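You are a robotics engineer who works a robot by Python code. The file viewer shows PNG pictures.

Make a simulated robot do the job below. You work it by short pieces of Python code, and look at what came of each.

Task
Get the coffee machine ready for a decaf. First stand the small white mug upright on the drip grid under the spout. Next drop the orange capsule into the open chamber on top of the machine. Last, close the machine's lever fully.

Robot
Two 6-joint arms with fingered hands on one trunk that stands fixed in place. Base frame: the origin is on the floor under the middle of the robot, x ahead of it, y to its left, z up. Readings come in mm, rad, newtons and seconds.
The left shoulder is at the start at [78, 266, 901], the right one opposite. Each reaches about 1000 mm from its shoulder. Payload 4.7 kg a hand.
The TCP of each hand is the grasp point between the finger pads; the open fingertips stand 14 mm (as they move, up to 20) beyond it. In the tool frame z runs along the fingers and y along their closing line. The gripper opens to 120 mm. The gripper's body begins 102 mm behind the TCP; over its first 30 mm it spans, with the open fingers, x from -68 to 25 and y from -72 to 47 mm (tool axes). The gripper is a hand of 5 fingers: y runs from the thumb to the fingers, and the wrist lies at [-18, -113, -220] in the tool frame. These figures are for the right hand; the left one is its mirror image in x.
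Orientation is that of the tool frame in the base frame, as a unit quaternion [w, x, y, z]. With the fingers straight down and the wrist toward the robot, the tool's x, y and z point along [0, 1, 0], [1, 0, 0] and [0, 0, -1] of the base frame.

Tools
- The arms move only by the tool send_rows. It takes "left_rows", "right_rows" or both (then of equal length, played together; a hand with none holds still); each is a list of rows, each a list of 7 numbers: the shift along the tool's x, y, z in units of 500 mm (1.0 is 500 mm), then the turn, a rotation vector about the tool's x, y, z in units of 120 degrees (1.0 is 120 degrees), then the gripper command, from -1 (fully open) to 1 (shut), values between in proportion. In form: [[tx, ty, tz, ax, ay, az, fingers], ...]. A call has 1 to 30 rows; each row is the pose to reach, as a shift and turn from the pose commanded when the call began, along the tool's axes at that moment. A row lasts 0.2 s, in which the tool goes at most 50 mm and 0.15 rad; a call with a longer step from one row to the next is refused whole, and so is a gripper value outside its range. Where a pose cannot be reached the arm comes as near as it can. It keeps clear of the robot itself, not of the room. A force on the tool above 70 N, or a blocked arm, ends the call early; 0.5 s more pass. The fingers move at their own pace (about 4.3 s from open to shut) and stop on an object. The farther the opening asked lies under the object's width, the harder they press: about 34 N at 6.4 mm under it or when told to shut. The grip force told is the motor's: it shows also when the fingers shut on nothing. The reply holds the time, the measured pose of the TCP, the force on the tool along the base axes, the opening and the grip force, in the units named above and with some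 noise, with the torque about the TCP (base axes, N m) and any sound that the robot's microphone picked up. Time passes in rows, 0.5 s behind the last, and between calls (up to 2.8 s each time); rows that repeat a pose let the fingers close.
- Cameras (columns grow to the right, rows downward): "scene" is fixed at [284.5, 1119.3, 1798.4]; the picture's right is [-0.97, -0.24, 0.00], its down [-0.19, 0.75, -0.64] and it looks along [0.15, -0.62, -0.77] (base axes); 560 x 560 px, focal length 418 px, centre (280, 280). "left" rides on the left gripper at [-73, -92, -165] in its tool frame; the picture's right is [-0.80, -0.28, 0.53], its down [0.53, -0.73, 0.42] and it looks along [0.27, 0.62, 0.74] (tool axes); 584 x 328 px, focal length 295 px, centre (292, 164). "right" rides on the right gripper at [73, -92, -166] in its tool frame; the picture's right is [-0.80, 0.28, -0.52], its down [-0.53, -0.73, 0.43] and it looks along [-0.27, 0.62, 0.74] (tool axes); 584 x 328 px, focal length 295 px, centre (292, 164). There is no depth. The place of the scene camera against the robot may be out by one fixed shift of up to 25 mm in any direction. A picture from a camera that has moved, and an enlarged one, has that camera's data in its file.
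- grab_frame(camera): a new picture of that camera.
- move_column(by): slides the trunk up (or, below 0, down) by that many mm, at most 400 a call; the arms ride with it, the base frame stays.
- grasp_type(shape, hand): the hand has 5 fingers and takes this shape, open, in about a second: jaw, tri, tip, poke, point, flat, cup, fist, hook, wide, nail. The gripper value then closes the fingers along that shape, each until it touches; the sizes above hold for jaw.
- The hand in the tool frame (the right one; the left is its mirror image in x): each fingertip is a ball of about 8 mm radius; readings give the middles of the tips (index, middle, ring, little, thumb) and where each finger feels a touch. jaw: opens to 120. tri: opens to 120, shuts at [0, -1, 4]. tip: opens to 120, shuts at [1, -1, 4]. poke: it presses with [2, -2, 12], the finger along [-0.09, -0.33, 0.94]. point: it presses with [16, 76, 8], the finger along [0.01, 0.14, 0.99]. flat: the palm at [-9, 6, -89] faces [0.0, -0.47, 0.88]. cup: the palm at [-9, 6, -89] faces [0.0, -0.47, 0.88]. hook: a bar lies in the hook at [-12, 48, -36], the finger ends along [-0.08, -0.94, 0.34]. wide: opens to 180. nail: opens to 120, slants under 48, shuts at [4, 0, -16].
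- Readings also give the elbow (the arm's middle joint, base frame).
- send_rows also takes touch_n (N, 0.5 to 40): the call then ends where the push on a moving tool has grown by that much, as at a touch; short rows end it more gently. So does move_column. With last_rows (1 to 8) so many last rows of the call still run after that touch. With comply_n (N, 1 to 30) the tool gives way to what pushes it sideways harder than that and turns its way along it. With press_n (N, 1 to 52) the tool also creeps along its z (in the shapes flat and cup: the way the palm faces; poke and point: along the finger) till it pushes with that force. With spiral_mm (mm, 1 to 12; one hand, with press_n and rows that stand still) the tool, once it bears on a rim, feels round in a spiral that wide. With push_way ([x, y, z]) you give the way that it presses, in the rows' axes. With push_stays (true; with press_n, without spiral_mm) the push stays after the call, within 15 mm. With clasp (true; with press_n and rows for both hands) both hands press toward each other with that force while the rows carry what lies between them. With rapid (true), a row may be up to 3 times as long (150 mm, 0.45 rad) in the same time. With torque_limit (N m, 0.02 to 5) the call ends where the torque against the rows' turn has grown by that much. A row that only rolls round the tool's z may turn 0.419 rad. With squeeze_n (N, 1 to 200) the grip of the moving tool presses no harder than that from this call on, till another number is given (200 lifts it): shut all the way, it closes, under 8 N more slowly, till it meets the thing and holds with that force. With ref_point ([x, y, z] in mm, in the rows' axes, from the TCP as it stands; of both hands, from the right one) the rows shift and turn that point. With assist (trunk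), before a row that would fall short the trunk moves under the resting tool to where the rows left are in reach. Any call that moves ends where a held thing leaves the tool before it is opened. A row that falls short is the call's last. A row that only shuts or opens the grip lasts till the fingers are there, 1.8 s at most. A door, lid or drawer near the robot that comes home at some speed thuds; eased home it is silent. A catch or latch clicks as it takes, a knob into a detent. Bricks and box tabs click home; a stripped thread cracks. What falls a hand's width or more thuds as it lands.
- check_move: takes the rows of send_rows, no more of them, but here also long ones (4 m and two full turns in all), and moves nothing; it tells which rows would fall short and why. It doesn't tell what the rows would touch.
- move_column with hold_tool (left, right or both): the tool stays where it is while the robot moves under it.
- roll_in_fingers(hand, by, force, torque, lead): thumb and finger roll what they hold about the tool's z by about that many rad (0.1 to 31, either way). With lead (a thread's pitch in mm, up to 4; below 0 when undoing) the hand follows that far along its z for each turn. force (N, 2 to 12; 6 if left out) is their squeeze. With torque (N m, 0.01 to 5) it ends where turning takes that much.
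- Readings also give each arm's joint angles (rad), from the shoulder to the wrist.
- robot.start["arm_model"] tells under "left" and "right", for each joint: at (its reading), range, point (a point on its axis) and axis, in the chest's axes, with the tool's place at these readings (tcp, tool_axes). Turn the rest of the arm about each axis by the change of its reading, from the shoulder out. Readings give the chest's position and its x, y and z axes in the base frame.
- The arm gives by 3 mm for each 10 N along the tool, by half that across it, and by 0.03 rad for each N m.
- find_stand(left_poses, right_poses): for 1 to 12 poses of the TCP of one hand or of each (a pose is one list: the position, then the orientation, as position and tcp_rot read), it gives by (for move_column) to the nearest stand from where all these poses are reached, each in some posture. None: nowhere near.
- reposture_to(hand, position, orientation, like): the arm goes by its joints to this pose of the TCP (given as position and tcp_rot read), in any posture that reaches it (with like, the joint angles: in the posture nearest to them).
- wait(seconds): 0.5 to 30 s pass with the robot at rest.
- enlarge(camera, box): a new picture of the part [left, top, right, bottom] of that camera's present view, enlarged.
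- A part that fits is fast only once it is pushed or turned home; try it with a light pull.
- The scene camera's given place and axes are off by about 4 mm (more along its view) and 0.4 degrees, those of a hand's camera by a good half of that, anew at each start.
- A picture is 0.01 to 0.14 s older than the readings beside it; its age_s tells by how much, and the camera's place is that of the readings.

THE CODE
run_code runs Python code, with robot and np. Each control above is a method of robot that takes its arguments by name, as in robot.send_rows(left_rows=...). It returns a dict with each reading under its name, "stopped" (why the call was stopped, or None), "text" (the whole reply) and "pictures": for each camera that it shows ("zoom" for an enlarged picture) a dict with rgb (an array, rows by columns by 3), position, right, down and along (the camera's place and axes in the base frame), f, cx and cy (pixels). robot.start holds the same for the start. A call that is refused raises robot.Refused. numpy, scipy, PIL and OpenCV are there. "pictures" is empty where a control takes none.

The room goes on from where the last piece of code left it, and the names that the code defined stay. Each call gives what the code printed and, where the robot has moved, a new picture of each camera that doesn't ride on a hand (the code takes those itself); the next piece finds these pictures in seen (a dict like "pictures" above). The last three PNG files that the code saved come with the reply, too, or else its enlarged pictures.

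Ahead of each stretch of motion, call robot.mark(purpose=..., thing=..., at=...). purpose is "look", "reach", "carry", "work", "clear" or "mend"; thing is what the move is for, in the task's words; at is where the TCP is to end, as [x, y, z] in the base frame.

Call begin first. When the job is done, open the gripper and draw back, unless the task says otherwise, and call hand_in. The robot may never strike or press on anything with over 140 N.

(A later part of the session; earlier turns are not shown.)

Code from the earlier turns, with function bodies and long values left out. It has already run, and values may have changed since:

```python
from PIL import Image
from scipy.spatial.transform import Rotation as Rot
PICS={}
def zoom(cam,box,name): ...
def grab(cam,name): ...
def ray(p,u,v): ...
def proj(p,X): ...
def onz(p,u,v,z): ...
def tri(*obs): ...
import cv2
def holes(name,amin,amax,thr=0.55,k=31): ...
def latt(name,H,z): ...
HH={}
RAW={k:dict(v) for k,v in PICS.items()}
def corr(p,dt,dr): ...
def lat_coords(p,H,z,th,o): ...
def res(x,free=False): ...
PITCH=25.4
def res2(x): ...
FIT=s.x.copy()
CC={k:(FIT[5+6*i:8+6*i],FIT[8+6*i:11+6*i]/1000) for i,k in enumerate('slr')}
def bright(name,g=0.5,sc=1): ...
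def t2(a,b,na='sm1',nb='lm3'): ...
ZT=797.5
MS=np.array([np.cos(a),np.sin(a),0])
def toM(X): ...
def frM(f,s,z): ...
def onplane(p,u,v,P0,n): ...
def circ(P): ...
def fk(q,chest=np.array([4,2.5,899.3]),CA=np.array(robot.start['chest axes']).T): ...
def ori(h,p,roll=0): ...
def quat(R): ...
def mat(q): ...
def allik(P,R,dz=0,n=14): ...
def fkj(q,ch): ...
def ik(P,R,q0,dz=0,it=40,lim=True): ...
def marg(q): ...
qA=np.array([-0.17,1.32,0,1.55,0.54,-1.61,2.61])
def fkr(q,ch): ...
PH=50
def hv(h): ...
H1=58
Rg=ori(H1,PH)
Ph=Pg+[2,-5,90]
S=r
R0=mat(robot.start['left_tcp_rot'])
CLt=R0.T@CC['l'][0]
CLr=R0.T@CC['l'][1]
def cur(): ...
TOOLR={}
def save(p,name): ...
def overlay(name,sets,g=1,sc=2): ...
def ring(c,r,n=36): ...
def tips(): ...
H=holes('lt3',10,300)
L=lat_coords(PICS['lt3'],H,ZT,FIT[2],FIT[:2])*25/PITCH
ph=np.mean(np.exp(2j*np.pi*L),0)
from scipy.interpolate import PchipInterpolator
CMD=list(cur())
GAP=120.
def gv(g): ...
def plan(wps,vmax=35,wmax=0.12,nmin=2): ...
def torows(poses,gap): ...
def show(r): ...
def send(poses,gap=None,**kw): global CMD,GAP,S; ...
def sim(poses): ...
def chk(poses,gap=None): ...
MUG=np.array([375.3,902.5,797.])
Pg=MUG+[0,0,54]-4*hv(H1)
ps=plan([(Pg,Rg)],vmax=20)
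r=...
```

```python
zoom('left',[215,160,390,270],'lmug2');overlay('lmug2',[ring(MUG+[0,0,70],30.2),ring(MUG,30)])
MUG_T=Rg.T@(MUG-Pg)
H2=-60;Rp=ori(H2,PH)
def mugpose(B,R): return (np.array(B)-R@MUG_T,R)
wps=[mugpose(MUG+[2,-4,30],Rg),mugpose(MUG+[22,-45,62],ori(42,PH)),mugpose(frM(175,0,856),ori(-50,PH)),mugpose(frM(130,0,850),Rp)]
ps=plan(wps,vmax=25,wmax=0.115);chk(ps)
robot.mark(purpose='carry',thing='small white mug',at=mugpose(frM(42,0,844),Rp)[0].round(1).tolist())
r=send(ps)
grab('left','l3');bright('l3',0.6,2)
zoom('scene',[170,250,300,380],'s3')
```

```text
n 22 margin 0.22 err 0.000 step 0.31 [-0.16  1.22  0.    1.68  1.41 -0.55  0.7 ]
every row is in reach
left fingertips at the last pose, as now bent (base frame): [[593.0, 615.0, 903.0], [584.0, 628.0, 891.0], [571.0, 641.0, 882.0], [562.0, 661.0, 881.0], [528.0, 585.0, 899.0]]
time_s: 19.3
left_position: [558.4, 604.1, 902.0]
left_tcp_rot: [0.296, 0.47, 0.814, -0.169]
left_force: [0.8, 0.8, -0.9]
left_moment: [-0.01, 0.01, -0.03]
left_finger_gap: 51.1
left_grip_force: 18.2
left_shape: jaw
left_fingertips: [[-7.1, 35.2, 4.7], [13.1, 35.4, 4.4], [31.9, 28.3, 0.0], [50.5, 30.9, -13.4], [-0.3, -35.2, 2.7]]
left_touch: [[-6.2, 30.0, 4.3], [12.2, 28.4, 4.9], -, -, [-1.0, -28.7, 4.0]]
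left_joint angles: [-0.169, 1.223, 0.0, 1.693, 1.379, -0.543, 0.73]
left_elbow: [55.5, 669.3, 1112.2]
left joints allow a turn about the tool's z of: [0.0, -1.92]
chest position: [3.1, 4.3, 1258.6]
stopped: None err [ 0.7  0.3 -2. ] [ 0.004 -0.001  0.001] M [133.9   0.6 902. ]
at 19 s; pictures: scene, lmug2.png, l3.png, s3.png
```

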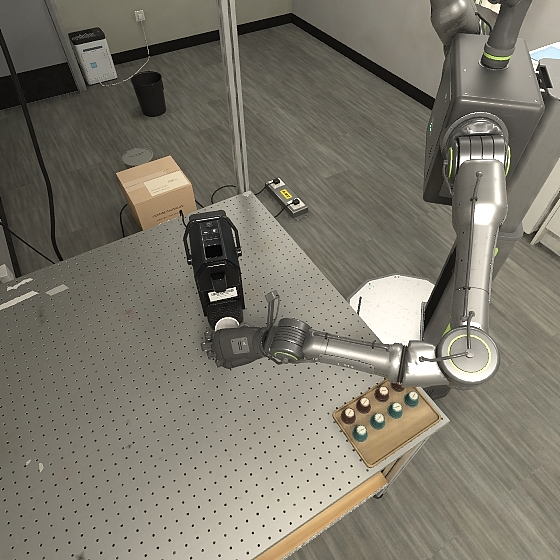

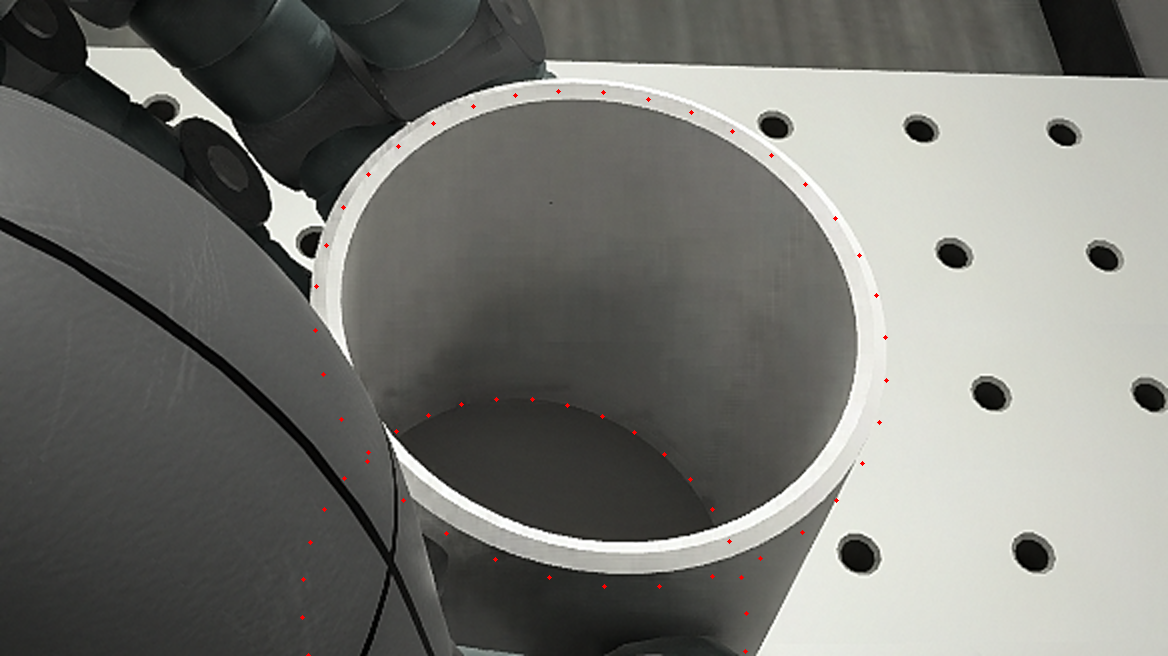

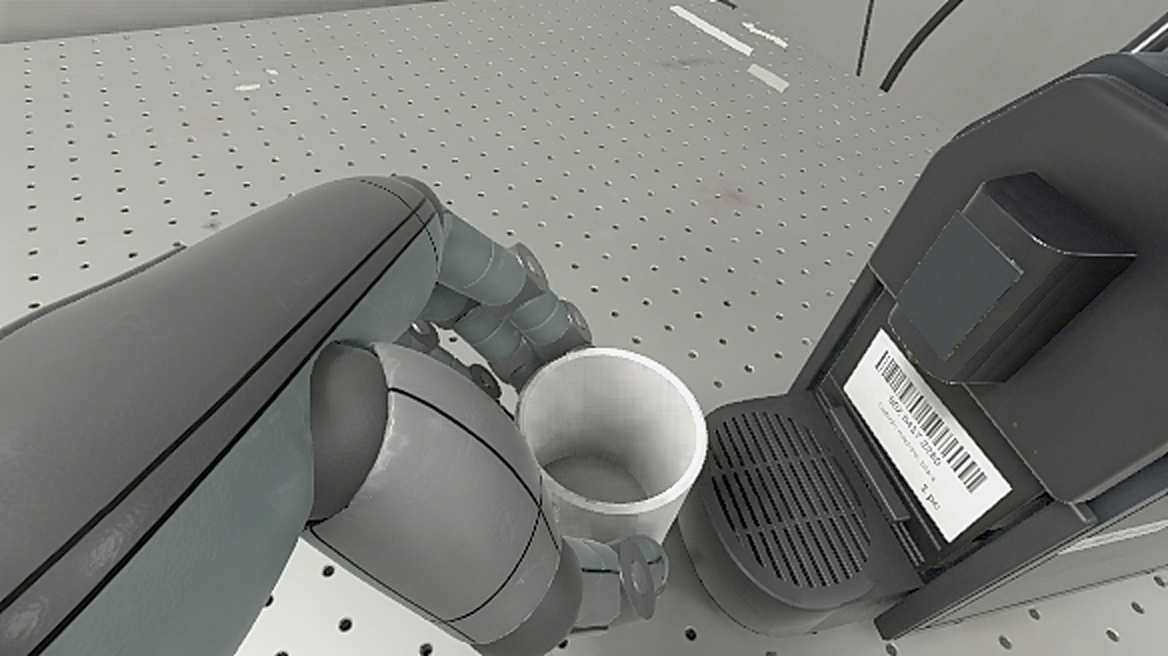

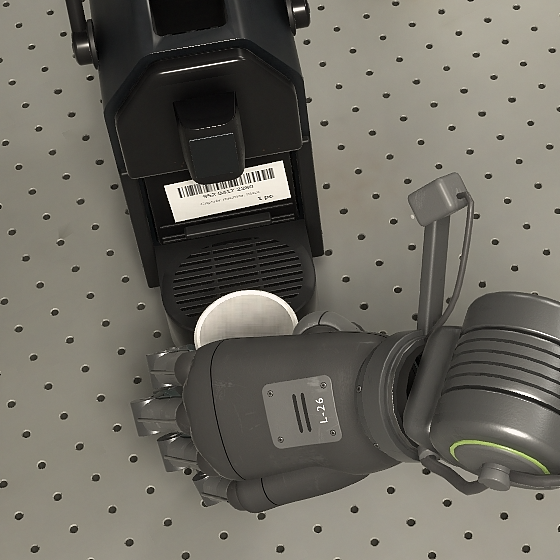

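```python
P,R=cur();B=P+R@MUG_T;print(toM(B))
zoom('left',[215,160,390,270],'lmug3');overlay('lmug3',[ring(B+[0,0,70],30.2),ring(B,30)])
zoom('left',[325,180,545,320],'lg');bright('lg',0.55,2)
zoom('left',[400,75,584,215],'lsp');bright('lsp',0.5,2)
```

```text
[130.1   0.9 848. ]
at 19 s; pictures: lmug3.png, lg.png, lsp.png
```

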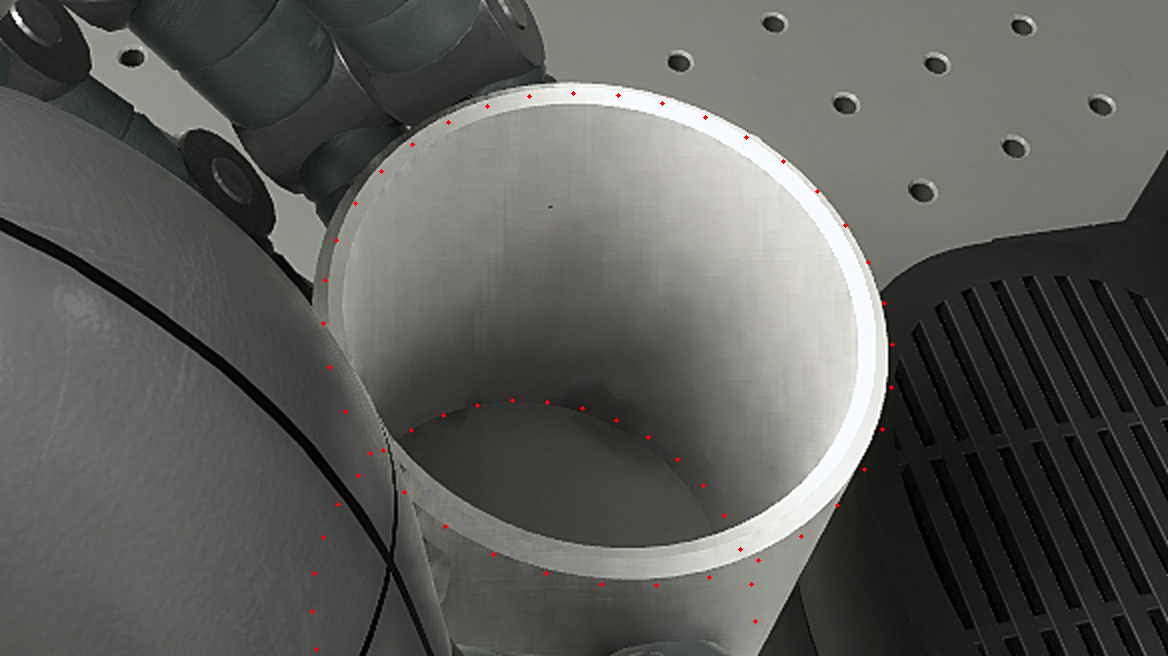

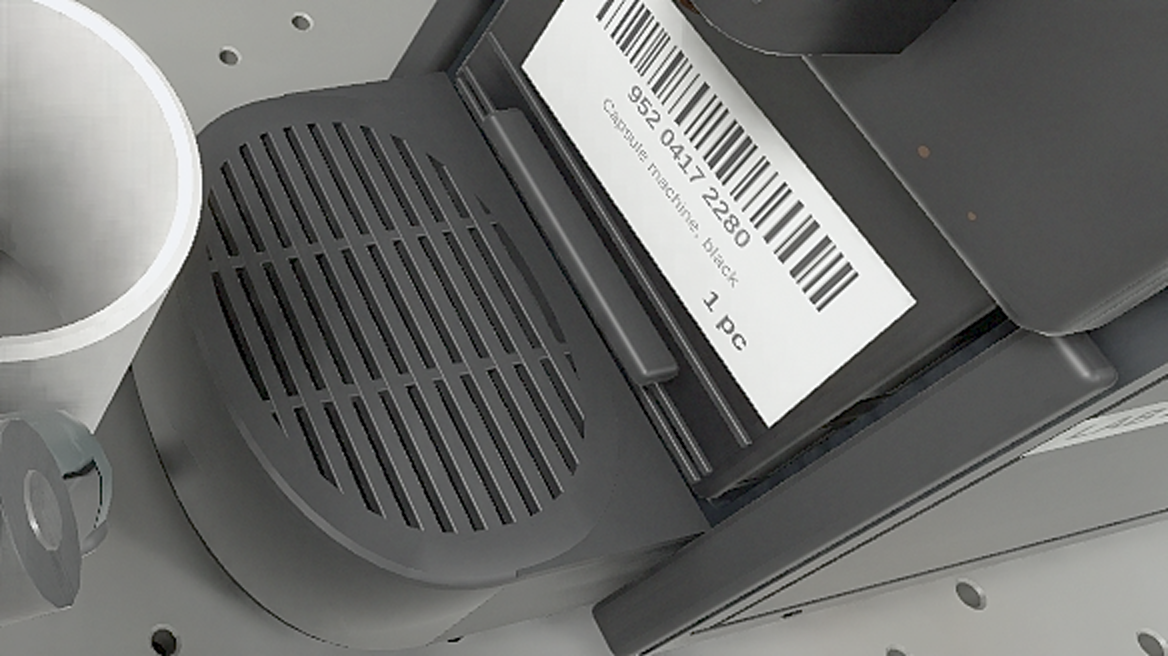

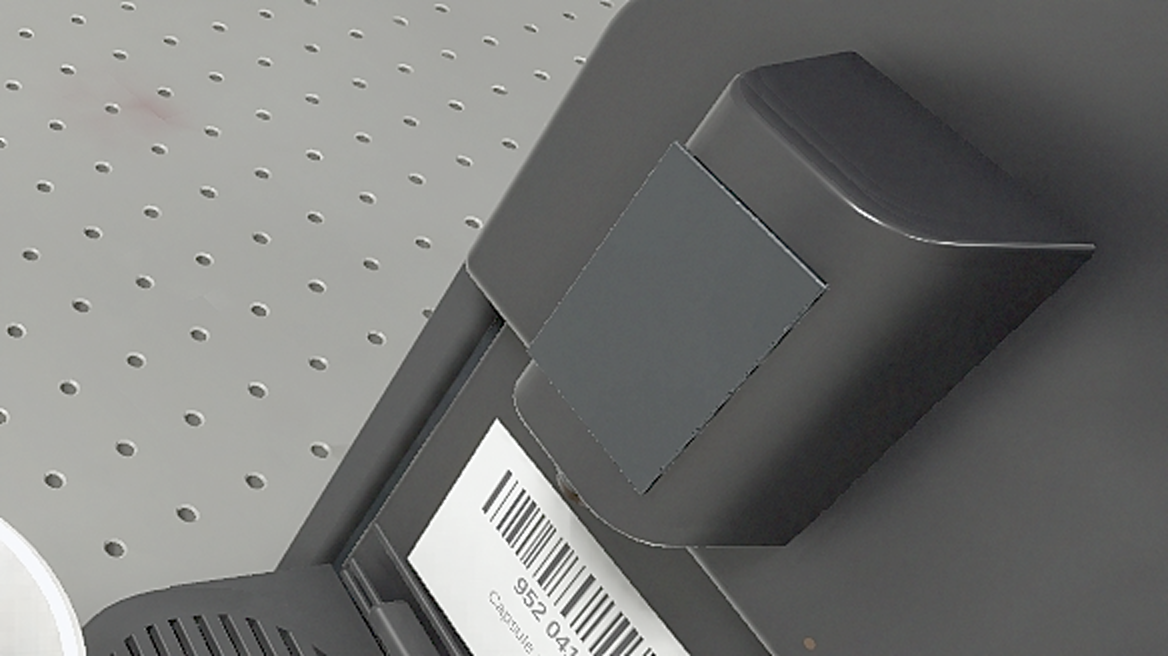

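```python
def tM(*obs):
    X,e=tri(*[(n,u/2,v/2) for n,u,v in obs]);return toM(X),e
print('label BL',tM(('lg',522,65),('sm3',405,621)))
print('label BR',tM(('lg',769,427),('sm3',731,551),('lm5',827,600)))
print('label TR',tM(('lg',916,302),('sm3',706,449),('lm5',786,456)))
print('plate TL',tM(('lsp',677,142),('sm3',445,392),('lm5',202,233)))
print('plate TR',tM(('lsp',826,287),('sm3',569,372),('lm5',368,277)))
print('spout TR',tM(('lsp',1094,245),('sm3',574,256),('lm5',500,100)))
print('spout BR',tM(('lsp',785,545),('lm5',570,340)))
print('tray step',tM(('lg',517,573),('lm4',767,433)))
print('tray BL',tM(('lg',447,72),('sm3',350,688),('lm4',352,43)))
print('lip',tM(('lg',642,382),('sm3',675,615),('lm4',724,180)))
print('nozzle',[toM(onplane('lsp',u/2,v/2,frM(0,0,0),MS)) for u,v in [(557,480),(567,497),(580,503)]])
gg=[(213,272),(272,414),(336,487),(420,528),(483,529),(560,495),(584,438),(569,352),(430,155),(343,123),(268,133),(225,160)]
for z in (840,843):print(toM([onz('lg',u/2,v/2,z) for u,v in gg])[:,:2].tolist())
print('rim',toM(onz('s3',245,290,B[2]+70)),toM(onz('s3',195,332,B[2]+70)),toM(onz('s3',297,325,B[2]+70)))
```

```text
label BL (array([  3.2,  32.6, 868.1]), [0.2, 0.2])
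label BR (array([  4.3, -42.9, 873. ]), [0.1, 0.1, 0.1])
label TR (array([  3.8, -40.8, 911.1]), [0.1, 0.1, 0.0])
plate TL (array([ 36.5,  12.5, 986.1]), [0.3, 0.1, 0.3])
plate TR (array([ 36.8, -13.2, 986.1]), [0.2, 0.2, 0.3])
spout TR (array([ 12.7, -18.7, 994.2]), [0.0, 0.1, 0.1])
spout BR (array([ 13.1, -19.1, 942.9]), [0.1, 0.1])
tray step (array([ 39.6, -49. , 842.7]), [0.4, 0.4])
tray BL (array([  1. ,  48.4, 843.9]), [0.5, 0.3, 0.2])
lip (array([ 10.6, -28. , 860.3]), [0.4, 0.5, 0.1])
nozzle [array([ 31.8,  -0. , 936.4]), array([ 27.3,   0. , 931.8]), array([ 23.8,  -0. , 929.7])]
[[68.6, 14.2], [68.5, -14.3], [62.5, -28.7], [50.9, -38.0], [39.8, -40.4], [22.9, -37.9], [12.6, -29.6], [6.2, -14.0], [12.0, 31.4], [27.3, 42.0], [44.7, 42.4], [56.5, 37.6]]
[[70.0, 12.8], [69.9, -15.3], [64.0, -29.5], [52.5, -38.7], [41.6, -41.1], [24.9, -38.6], [14.8, -30.4], [8.4, -15.0], [14.1, 29.8], [29.2, 40.3], [46.4, 40.6], [58.0, 36.0]]
rim [100.   -3.5 918. ] [122.4  29.  918. ] [131.  -29.2 918. ]
at 19 s; pictures: none, as the robot has not moved
```

```python
ps=plan([mugpose(frM(90,-0.6,851.5),Rp),mugpose(frM(42.5,-1.0,850),Rp)],vmax=14);sim(ps)
r=send(ps)
if r['stopped'] is None:
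    ps=plan([mugpose(frM(42.3,-1.0,840),Rp)],vmax=2)
    r=send(ps,touch_n=2.5)
P,R=cur();B=P+R@MUG_T;print(toM(B))
grab('left','l4');bright('l4',0.6,2)
zoom('left',[215,160,390,270],'lmug4');overlay('lmug4',[ring(B+[0,0,70],30.2),ring(B,30)])
zoom('scene',[170,250,300,380],'s4')
```

```text
n 9 margin 0.71 err 0.000 step 0.06 [-0.02  1.05  0.    1.8   1.05 -0.75  0.97]
time_s: 21.4
left_position: [596.6, 525.5, 901.5]
left_tcp_rot: [0.297, 0.47, 0.814, -0.168]
left_force: [0.1, 0.7, -0.4]
left_moment: [-0.03, 0.04, -0.02]
left_finger_gap: 51.1
left_grip_force: 18.2
left_shape: jaw
left_fingertips: [[-7.1, 35.2, 4.7], [13.1, 35.4, 4.4], [31.9, 28.3, 0.0], [50.5, 30.9, -13.4], [-0.3, -35.2, 2.7]]
left_touch: [[-5.3, 29.3, 4.4], [12.3, 29.2, 4.8], -, -, [-1.2, -28.7, 4.4]]
left_joint angles: [-0.033, 1.058, 0.0, 1.82, 1.025, -0.744, 0.988]
left_elbow: [94.8, 641.1, 1051.4]
left joints allow a turn about the tool's z of: [0.349, -1.745]
chest position: [5.0, 2.7, 1259.6]
stopped: None err [-0.   0.1 -2.5] [ 0.004 -0.004  0.002] M [ 46.6  -1.2 901.5]
time_s: 23.4
left_position: [596.8, 526.2, 896.7]
left_tcp_rot: [0.297, 0.469, 0.814, -0.169]
left_force: [-0.5, -0.9, -0.7]
left_moment: [0.0, 0.0, -0.02]
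left_finger_gap: 51.1
left_grip_force: 18.1
left_shape: jaw
left_fingertips: [[-7.1, 35.2, 4.7], [13.1, 35.4, 4.4], [31.9, 28.3, 0.0], [50.5, 30.9, -13.4], [-0.3, -35.2, 2.7]]
left_touch: [[-5.8, 30.3, 3.3], [12.3, 29.5, 5.0], -, -, [-1.4, -29.4, 4.0]]
left_joint angles: [-0.033, 1.042, 0.0, 1.808, 1.023, -0.742, 0.97]
left_elbow: [88.5, 634.8, 1043.1]
left joints allow a turn about the tool's z of: [0.349, -1.745]
chest position: [5.1, 2.8, 1259.6]
stopped in row 8 (left hand): the force on the tool changed by as much as was asked; the commanded pose now lies on the row's line, as far along as the tool got
stopped: stopped in row 8 (left hand): the force on the tool changed by as much as was asked; the commanded pose now lies on the row's line, as far along as the tool got err [0.1 0.9 2.7] [ 0.002 -0.003  0.003] M [ 47.1  -0.7 896.7]
[ 43.1  -0.3 842.7]
at 23 s; pictures: scene, l4.png, lmug4.png, s4.png
```

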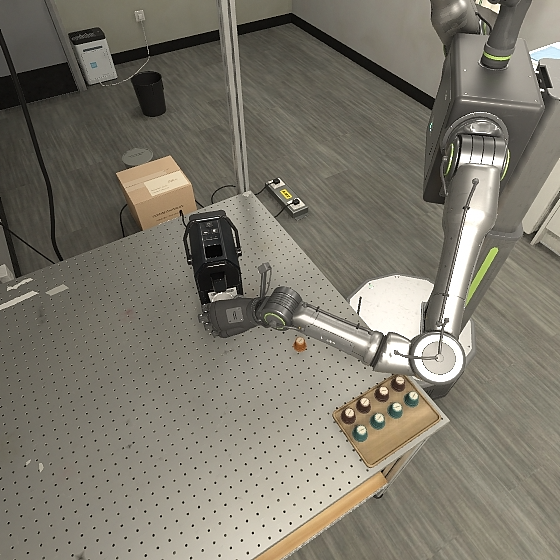

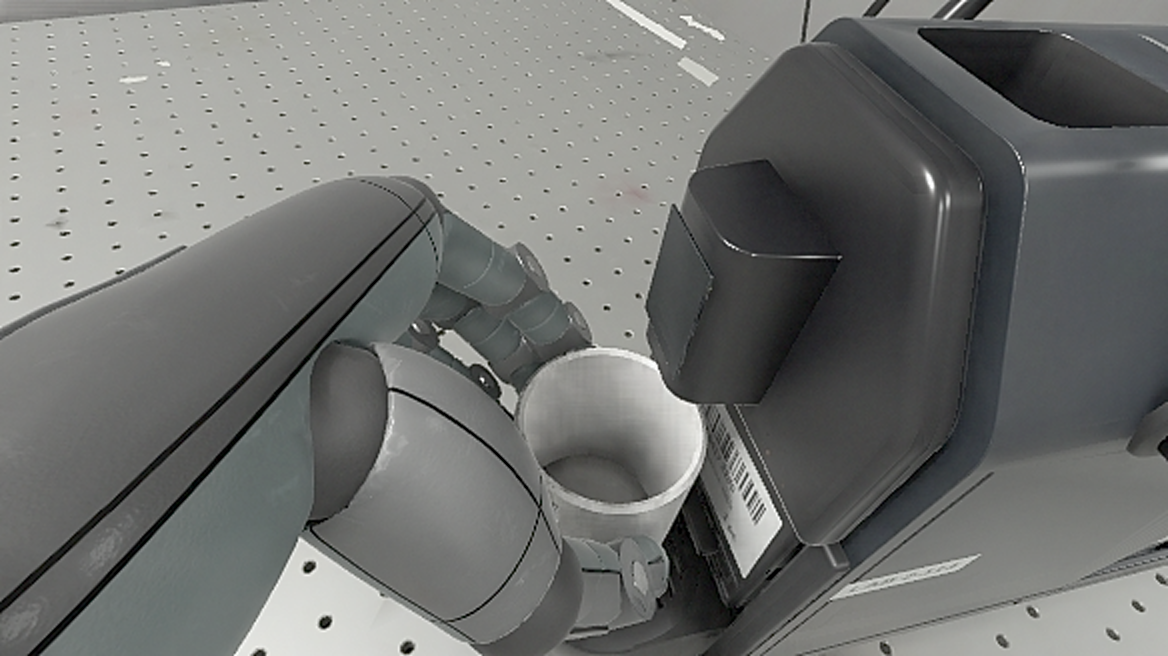

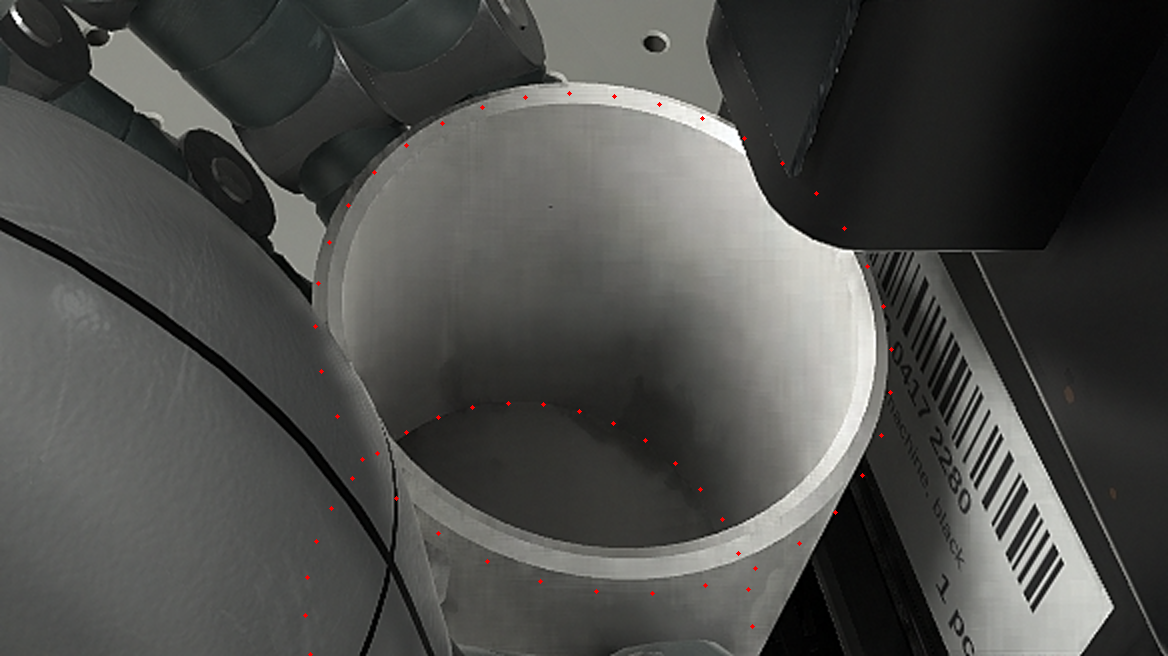

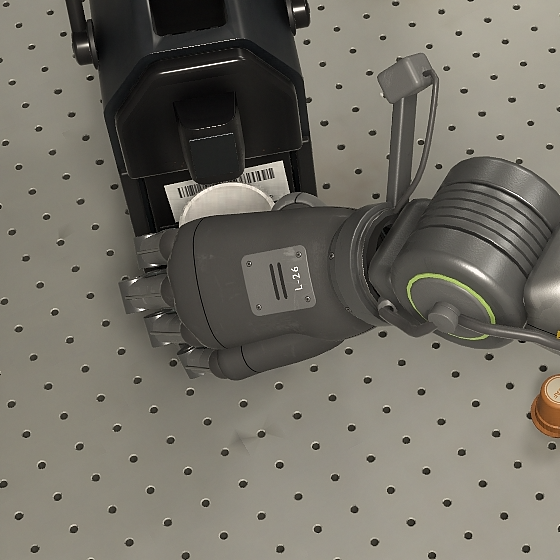

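```python
P,R=cur()
robot.mark(purpose='clear',thing='small white mug',at=frM(125,-5,930).round(1).tolist())
r=send([(P,R)],88)
Rc=ori(-58,80);CAP=np.array([384.5,539.3,797.])
CAP_T=np.array([2.5,1.2,4.5])+Rc.T@np.array([0,0,-18.])
Pc=CAP-Rc@CAP_T;print(Pc)
ps=plan([(frM(90,-2,918),Rp),(frM(138,-25,928),ori(-60,57)),(Pc+[12,8,78],ori(-58,78)),(Pc+[0,0,50],Rc)],vmax=25,wmax=0.1);chk(ps)
if r['stopped'] is None and r['left_finger_gap']>80:
    robot.mark(purpose='reach',thing='orange capsule',at=Pc.round(1).tolist())
    g=np.array([88 if toM(p[0])[0]<135 else 56 for p in ps])
    r=send(ps,g)
grab('left','l5');bright('l5',0.7,2)
zoom('left',[280,205,385,265],'lcap2');overlay('lcap2',[ring(CAP,18.5),ring(CAP+[0,0,29],9)])
zoom('scene',[177,250,270,343],'s5');bright('s5',0.7,2)
```

```text
time_s: 25.0
left_position: [596.6, 526.2, 896.9]
left_tcp_rot: [0.296, 0.469, 0.815, -0.169]
left_force: [-0.1, 0.2, -0.2]
left_mean force: [0.13, 0.09, -0.16]
left_moment: [0.01, 0.03, 0.02]
left_finger_gap: 89.9
left_grip_force: 0.0
left_shape: jaw
left_fingertips: [[-7.0, 52.4, 5.2], [13.5, 52.7, 4.8], [33.0, 52.9, -0.2], [50.0, 54.3, -16.0], [0.5, -53.9, 4.0]]
left_joint angles: [-0.033, 1.042, 0.0, 1.808, 1.023, -0.742, 0.972]
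left_elbow: [88.5, 634.8, 1043.1]
left joints allow a turn about the tool's z of: [0.349, -1.745]
chest position: [4.9, 2.7, 1259.6]
stopped: None err [-0.2  0.   0.2] [0.001 0.002 0.001] M [ 47.2  -0.9 896.9]
[384.373 537.239 819.866]
n 14 margin 0.19 err 0.000 step 0.19 [-0.5   1.31  0.    2.32  0.47 -1.01  1.44]
every row is in reach
left fingertips at the last pose, as now bent (base frame): [[433.0, 558.0, 864.0], [423.0, 576.0, 861.0], [412.0, 593.0, 862.0], [403.0, 610.0, 875.0], [339.0, 508.0, 864.0]]
time_s: 28.3
left_position: [385.6, 537.0, 867.9]
left_tcp_rot: [0.074, 0.483, 0.871, -0.042]
left_force: [0.4, -0.8, -1.0]
left_moment: [0.0, -0.02, -0.03]
left_finger_gap: 55.5
left_grip_force: 0.0
left_shape: jaw
left_fingertips: [[-7.4, 37.1, 5.5], [12.9, 37.3, 5.0], [31.7, 37.0, -0.2], [50.6, 40.0, -14.2], [0.1, -37.6, 2.4]]
left_joint angles: [-0.503, 1.309, 0.0, 2.334, 0.463, -1.028, 1.443]
left_elbow: [-20.4, 676.4, 1163.8]
left joints allow a turn about the tool's z of: [0.524, -0.873]
chest position: [3.3, 2.9, 1259.5]
stopped: None err [ 1.2 -0.2 -2. ] [ 0.003  0.004 -0.   ] M [ 152.9 -183.8  867.9]
at 28 s; pictures: scene, l5.png, lcap2.png, s5.png
```

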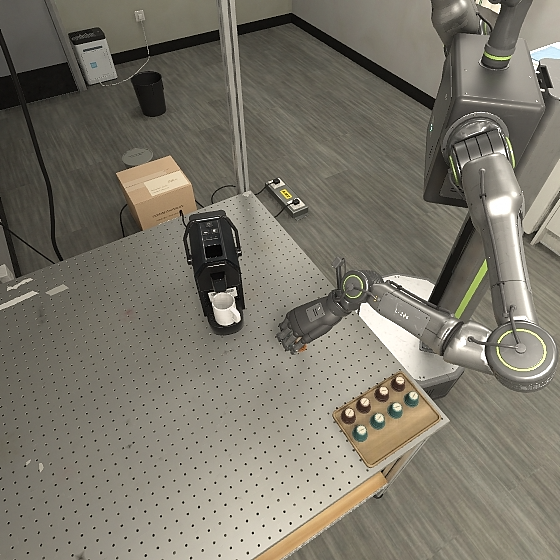

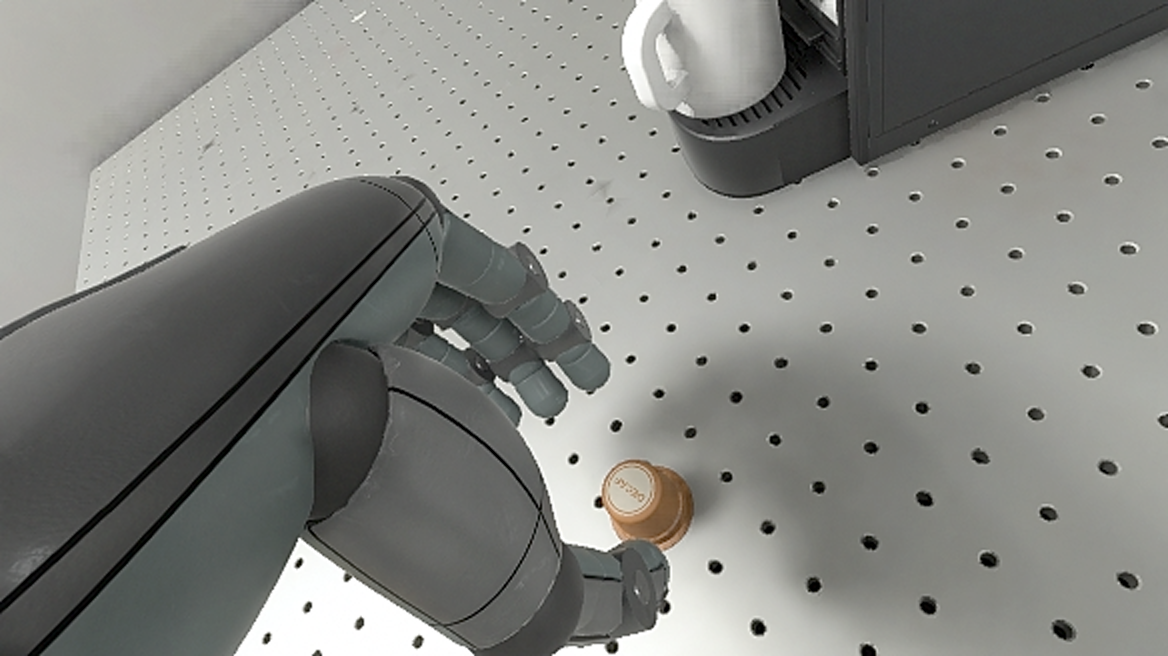

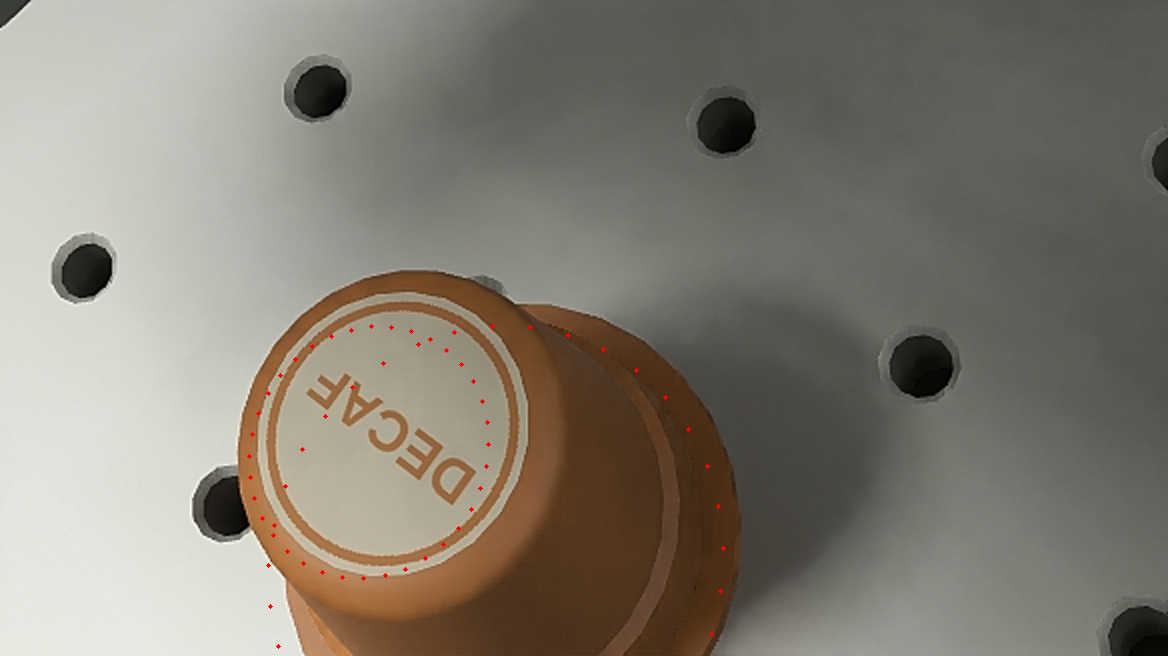

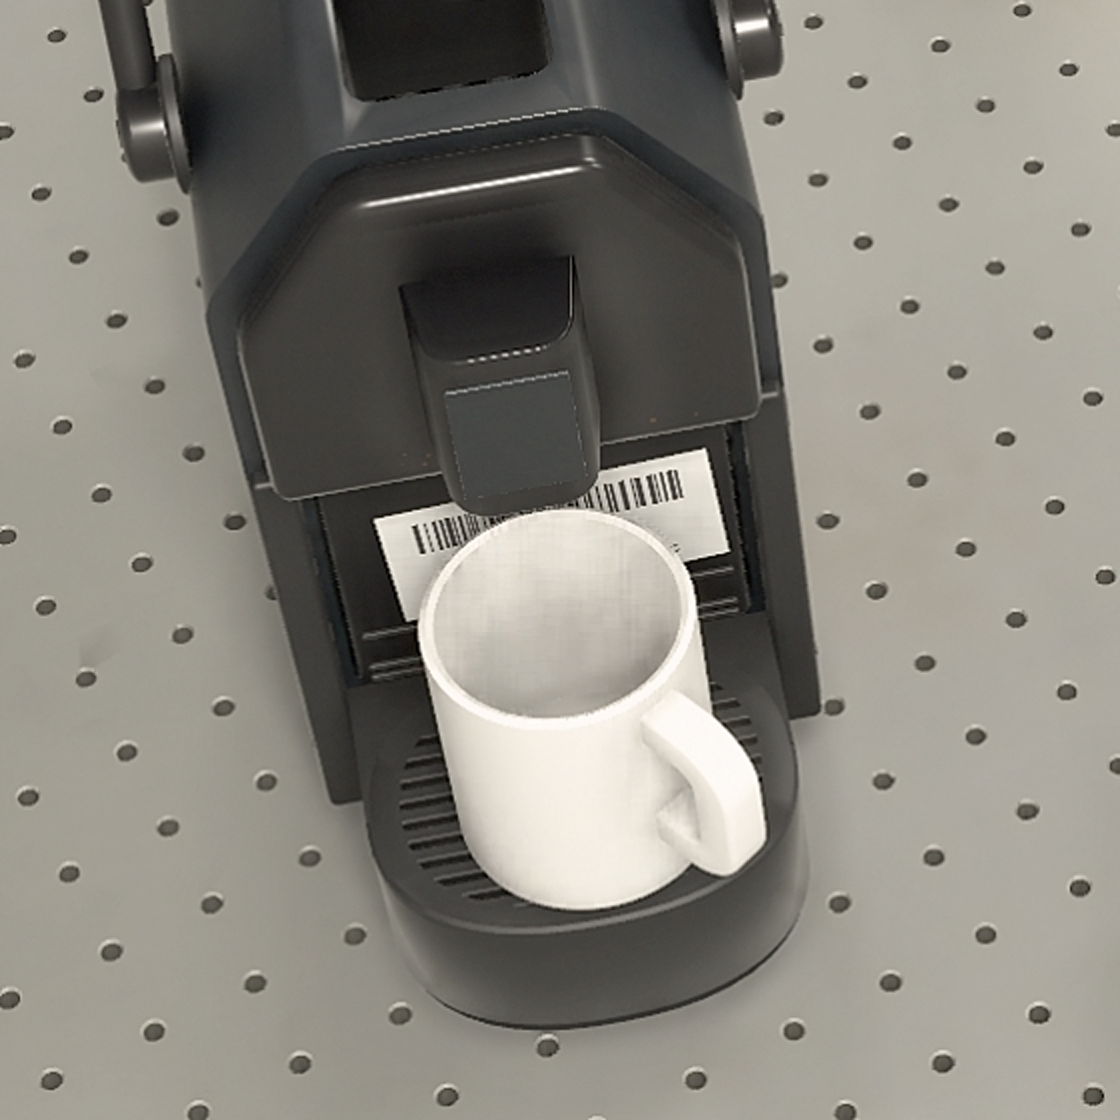

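```python
print('mug rim',[ (toM(np.r_[c[0],0]),c[1]) for c in [circ([onz('s5',u/2,v/2,913) for u,v in [(419,630),(696,605),(565,508),(550,729),(460,545),(655,690)]])]])
top=tri(('lcap2',393/2,434/2),('scap',281,257),('lcap',294,164));print(top,onz('lcap2',393/2,434/2,826))
fl=circ([onz('lcap2',u/2,v/2,798) for u,v in [(530,304),(615,323),(690,388),(728,460),(740,530),(722,640),(287,600)]]);print(fl)
CAP=np.r_[(onz('lcap2',393/2,434/2,826)[:2]+fl[0])/2,797.]
Pc=CAP-Rc@CAP_T;print(Pc)
CMD=list(cur())
ps=plan([(Pc,Rc)],vmax=14)
r=send(ps,46)
if r['stopped'] is None:
    r=send([(Pc,Rc)]*2,12,squeeze_n=8)
zoom('left',[235,185,365,275],'lcap3');overlay('lcap3',[ring(CAP,18.5),ring(CAP+[0,0,29],9)])
zoom('scene',[255,299,345,389],'s6')
```

```text
mug rim [(array([43.9, -1.7,  0. ]), np.float64(30.0))]
(array([385.1, 538.3, 825.5]), [1.0, 0.4, 0.9]) [385.893 537.632 826.   ]
(array([386.1, 538. ]), np.float64(18.6), np.float64(0.14))
[385.869 535.755 819.866]
time_s: 30.0
left_position: [385.4, 537.0, 821.2]
left_tcp_rot: [0.077, 0.484, 0.871, -0.04]
left_force: [-0.8, 0.2, 0.4]
left_moment: [-0.02, -0.01, 0.02]
left_finger_gap: 45.1
left_grip_force: 0.1
left_shape: jaw
left_fingertips: [[-7.1, 31.1, 4.2], [12.8, 30.8, 4.5], [31.7, 32.2, 0.1], [49.5, 34.3, -13.9], [-0.1, -32.5, 3.6]]
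left_joint angles: [-0.466, 1.098, 0.0, 2.255, 0.417, -1.044, 1.25]
left_elbow: [-43.4, 641.5, 1081.5]
left joints allow a turn about the tool's z of: [0.698, -0.873]
chest position: [3.3, 2.7, 1259.5]
stopped: None err [-0.5  1.2  1.3] [ 0.003 -0.004 -0.002] M [ 153.  -184.   821.2]
time_s: 31.6
left_position: [384.1, 535.9, 820.0]
left_tcp_rot: [0.078, 0.484, 0.87, -0.039]
left_force: [0.8, -0.5, -0.3]
left_mean force: [-0.06, 0.22, 0.34]
left_moment: [0.0, -0.02, 0.0]
left_finger_gap: 18.4
left_grip_force: 8.2
left_shape: jaw
left_fingertips: [[-7.4, 17.5, 5.0], [13.2, 18.0, 4.5], [31.9, 11.5, 0.9], [50.4, 13.6, -13.8], [-0.6, -19.6, 2.6]]
left_touch: [[-4.7, 12.5, 6.3], [9.0, 12.7, 5.9], -, -, [1.4, -13.1, 4.0]]
left_joint angles: [-0.468, 1.098, 0.0, 2.253, 0.417, -1.042, 1.251]
left_elbow: [-43.4, 641.5, 1081.5]
left joints allow a turn about the tool's z of: [0.698, -0.873]
chest position: [3.2, 2.7, 1259.5]
stopped: None err [-1.8  0.1  0.1] [ 0.004 -0.007 -0.002] M [ 152.6 -185.7  820. ]
at 32 s; pictures: scene, lcap3.png, s6.png
```

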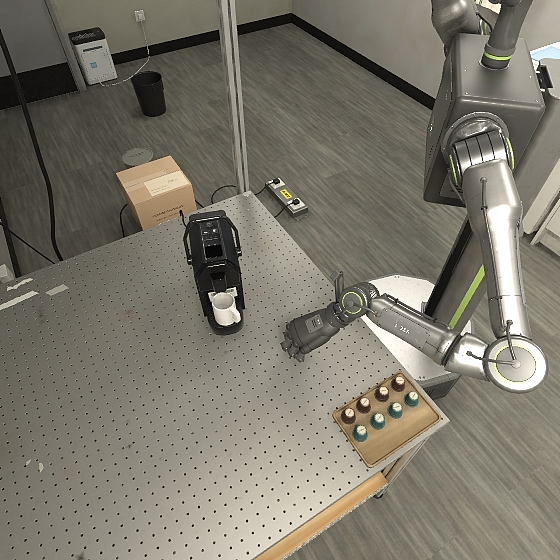

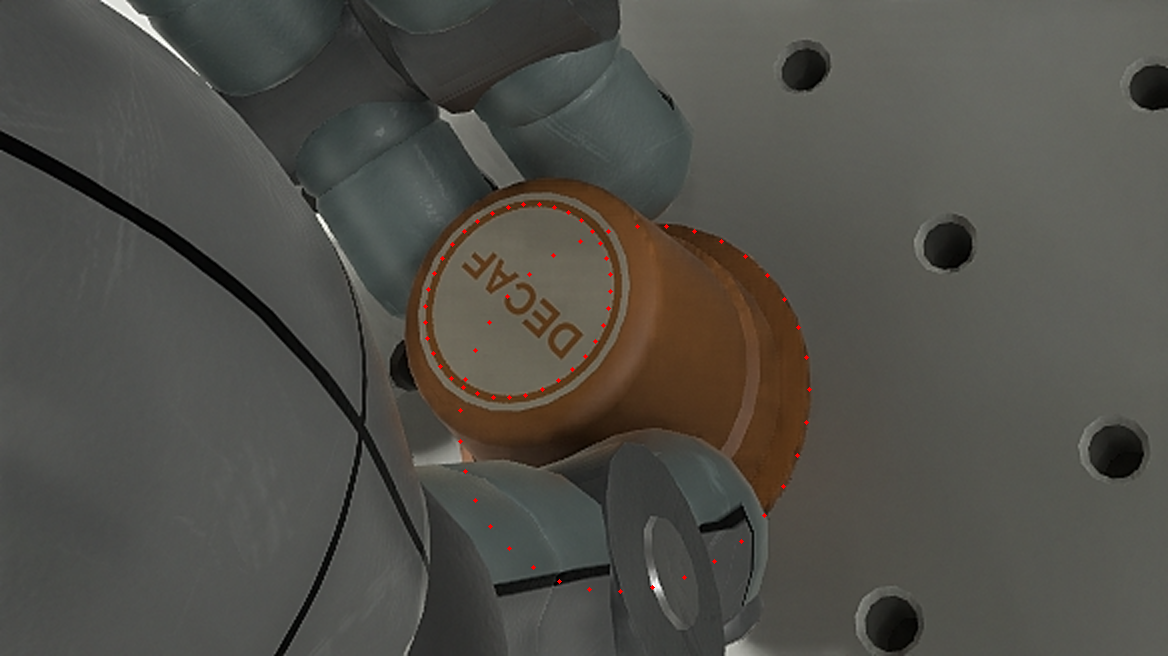

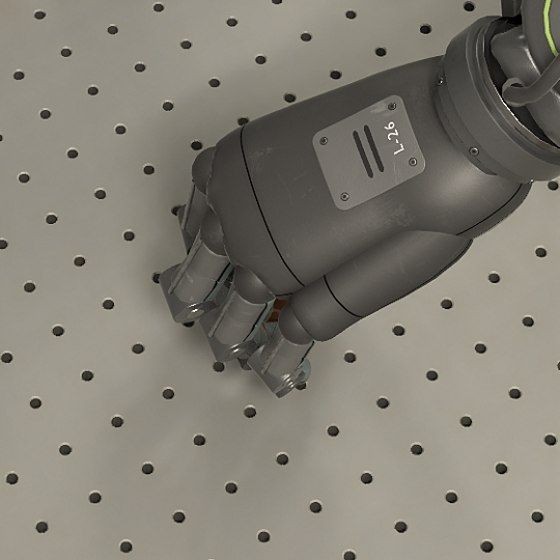

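```python
P,R=cur();CAP_T=R.T@(CAP-P);RC0=R.copy();print(CAP_T)
for z in (1022,1024,1026):
    print(z)
    print(' sm1',toM([onz('sm1',u/2,v/2,z) for u,v in [(570,692),(550,545),(458,630),(661,605)]])[:,:2].tolist())
    print(' lm3',toM([onz('lm3',u/2,v/2,z) for u,v in [(270,186),(380,28),(235,97),(415,120)]])[:,:2].tolist())
    print(' l4 ',toM([onz('l4',u/2,v/2,z) for u,v in [(975,77),(1125,72),(990,30),(1110,126)]])[:,:2].tolist())
def rz(d): return Rot.from_rotvec([0,0,np.radians(d)]).as_matrix()
def cappose(B,R): return (np.array(B)-R@CAP_T,R)
Rd=rz(-10)@RC0
wps=[cappose(CAP+[4,1,28],RC0),cappose(frM(140,-125,900),rz(-5)@RC0),cappose(frM(85,-48,1015),Rd),cappose(frM(15,-10,1058),Rd),cappose(frM(-34,0,1052),Rd)]
ps=plan(wps,vmax=25);chk(ps)
print([toM(p+r_@CAP_T).round().tolist() for p,r_ in ps])
```

```text
[ 4.615  2.446 22.561]
1022
 sm1 [[-14.0, 0.6], [-57.1, -0.7], [-36.9, 21.3], [-34.3, -21.3]]
 lm3 [[-14.0, 0.4], [-57.2, 1.2], [-36.1, 23.0], [-34.3, -20.1]]
 l4  [[-18.0, 2.7], [-60.7, 4.9], [-41.4, 26.5], [-33.4, -17.0]]
1024
 sm1 [[-12.1, 0.6], [-55.1, -0.7], [-35.0, 21.2], [-32.3, -21.3]]
 lm3 [[-12.3, -1.1], [-55.3, -0.3], [-34.2, 21.3], [-32.5, -21.5]]
 l4  [[-13.2, -1.5], [-54.1, 0.6], [-35.6, 21.2], [-27.9, -20.3]]
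1026
 sm1 [[-10.2, 0.5], [-53.2, -0.7], [-33.1, 21.1], [-30.4, -21.2]]
 lm3 [[-10.6, -2.6], [-53.3, -1.9], [-32.4, 19.7], [-30.6, -22.9]]
 l4  [[-8.4, -5.7], [-47.4, -3.6], [-29.8, 16.0], [-22.4, -23.6]]
n 19 margin 0.22 err 0.000 step 0.13 [ 0.55  0.96  0.    2.01  0.81 -1.76  0.89]
every row is in reach
left fingertips at the last pose, as now bent (base frame): [[648.0, 451.0, 1072.0], [642.0, 470.0, 1069.0], [629.0, 486.0, 1069.0], [624.0, 505.0, 1081.0], [611.0, 444.0, 1073.0]]
[[153.0, -181.0, 805.0], [153.0, -180.0, 821.0], [152.0, -173.0, 842.0], [150.0, -158.0, 862.0], [146.0, -141.0, 881.0], [140.0, -125.0, 900.0], [133.0, -112.0, 919.0], [125.0, -100.0, 939.0], [117.0, -88.0, 960.0], [108.0, -75.0, 979.0], [98.0, -63.0, 997.0], [87.0, -50.0, 1012.0], [74.0, -38.0, 1027.0], [55.0, -27.0, 1042.0], [34.0, -18.0, 1054.0], [13.0, -9.0, 1058.0], [-9.0, -4.0, 1057.0], [-26.0, -1.0, 1054.0], [-34.0, -0.0, 1052.0]]
at 32 s; pictures: scene
```

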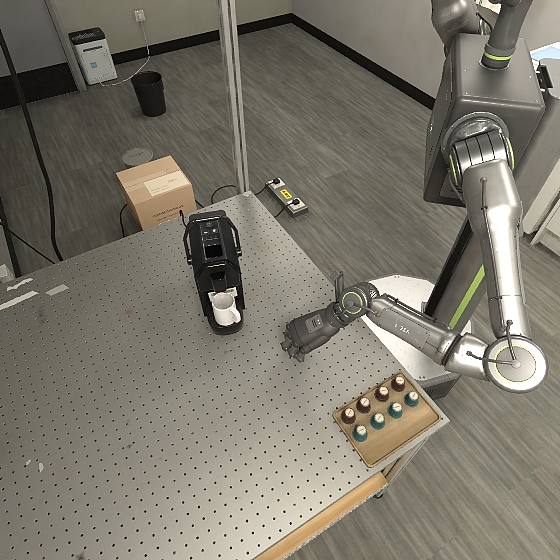

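```python
CH=frM(-33.7,0,1024)
robot.mark(purpose='carry',thing='orange capsule',at=cappose(CH-[0,0,4],Rd)[0].round(1).tolist())
wps[-1]=cappose(frM(-32,0,1046),Rd)
ps=plan(wps,vmax=25)
r=send(ps)
P,R=cur();B=P+R@CAP_T;print(toM(B))
def sq(z,h=21.4): t=np.linspace(-h,h,9);return np.array([frM(-33.7+a,b,z) for x in t for a,b in [(x,h),(x,-h),(h,x),(-h,x)]])
grab('left','l6');bright('l6',0.55,2)
zoom('left',[235,185,415,300],'lcap4');overlay('lcap4',[ring(B,18.5),ring(B+[0,0,29],9),sq(1024)],g=0.55)
zoom('scene',[167,200,260,293],'s7');bright('s7',0.55,2)
```

```text
time_s: 36.0
left_position: [627.9, 454.3, 1069.6]
left_tcp_rot: [0.077, 0.558, 0.825, -0.043]
left_force: [-0.2, 0.0, -0.5]
left_moment: [0.01, 0.04, 0.0]
left_finger_gap: 19.4
left_grip_force: 8.3
left_shape: jaw
left_fingertips: [[-7.2, 18.4, 4.8], [13.2, 18.0, 4.5], [31.9, 11.5, 0.9], [50.4, 13.6, -13.8], [-1.4, -19.5, 3.1]]
left_touch: [[-5.3, 11.5, 5.4], [9.6, 13.6, 6.3], -, -, [1.6, -12.7, 4.1]]
left_joint angles: [0.536, 0.97, 0.0, 2.04, 0.812, -1.759, 0.913]
left_elbow: [280.2, 599.3, 1083.2]
left joints allow a turn about the tool's z of: [2.094, -0.175]
chest position: [5.3, 3.2, 1259.3]
stopped: None err [-3.4 -0.3  0.6] [ 0.001 -0.007  0.001] M [ -31.1   -5.8 1069.6]
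[ -30.7   -3.  1046.6]
at 36 s; pictures: scene, l6.png, lcap4.png, s7.png
```

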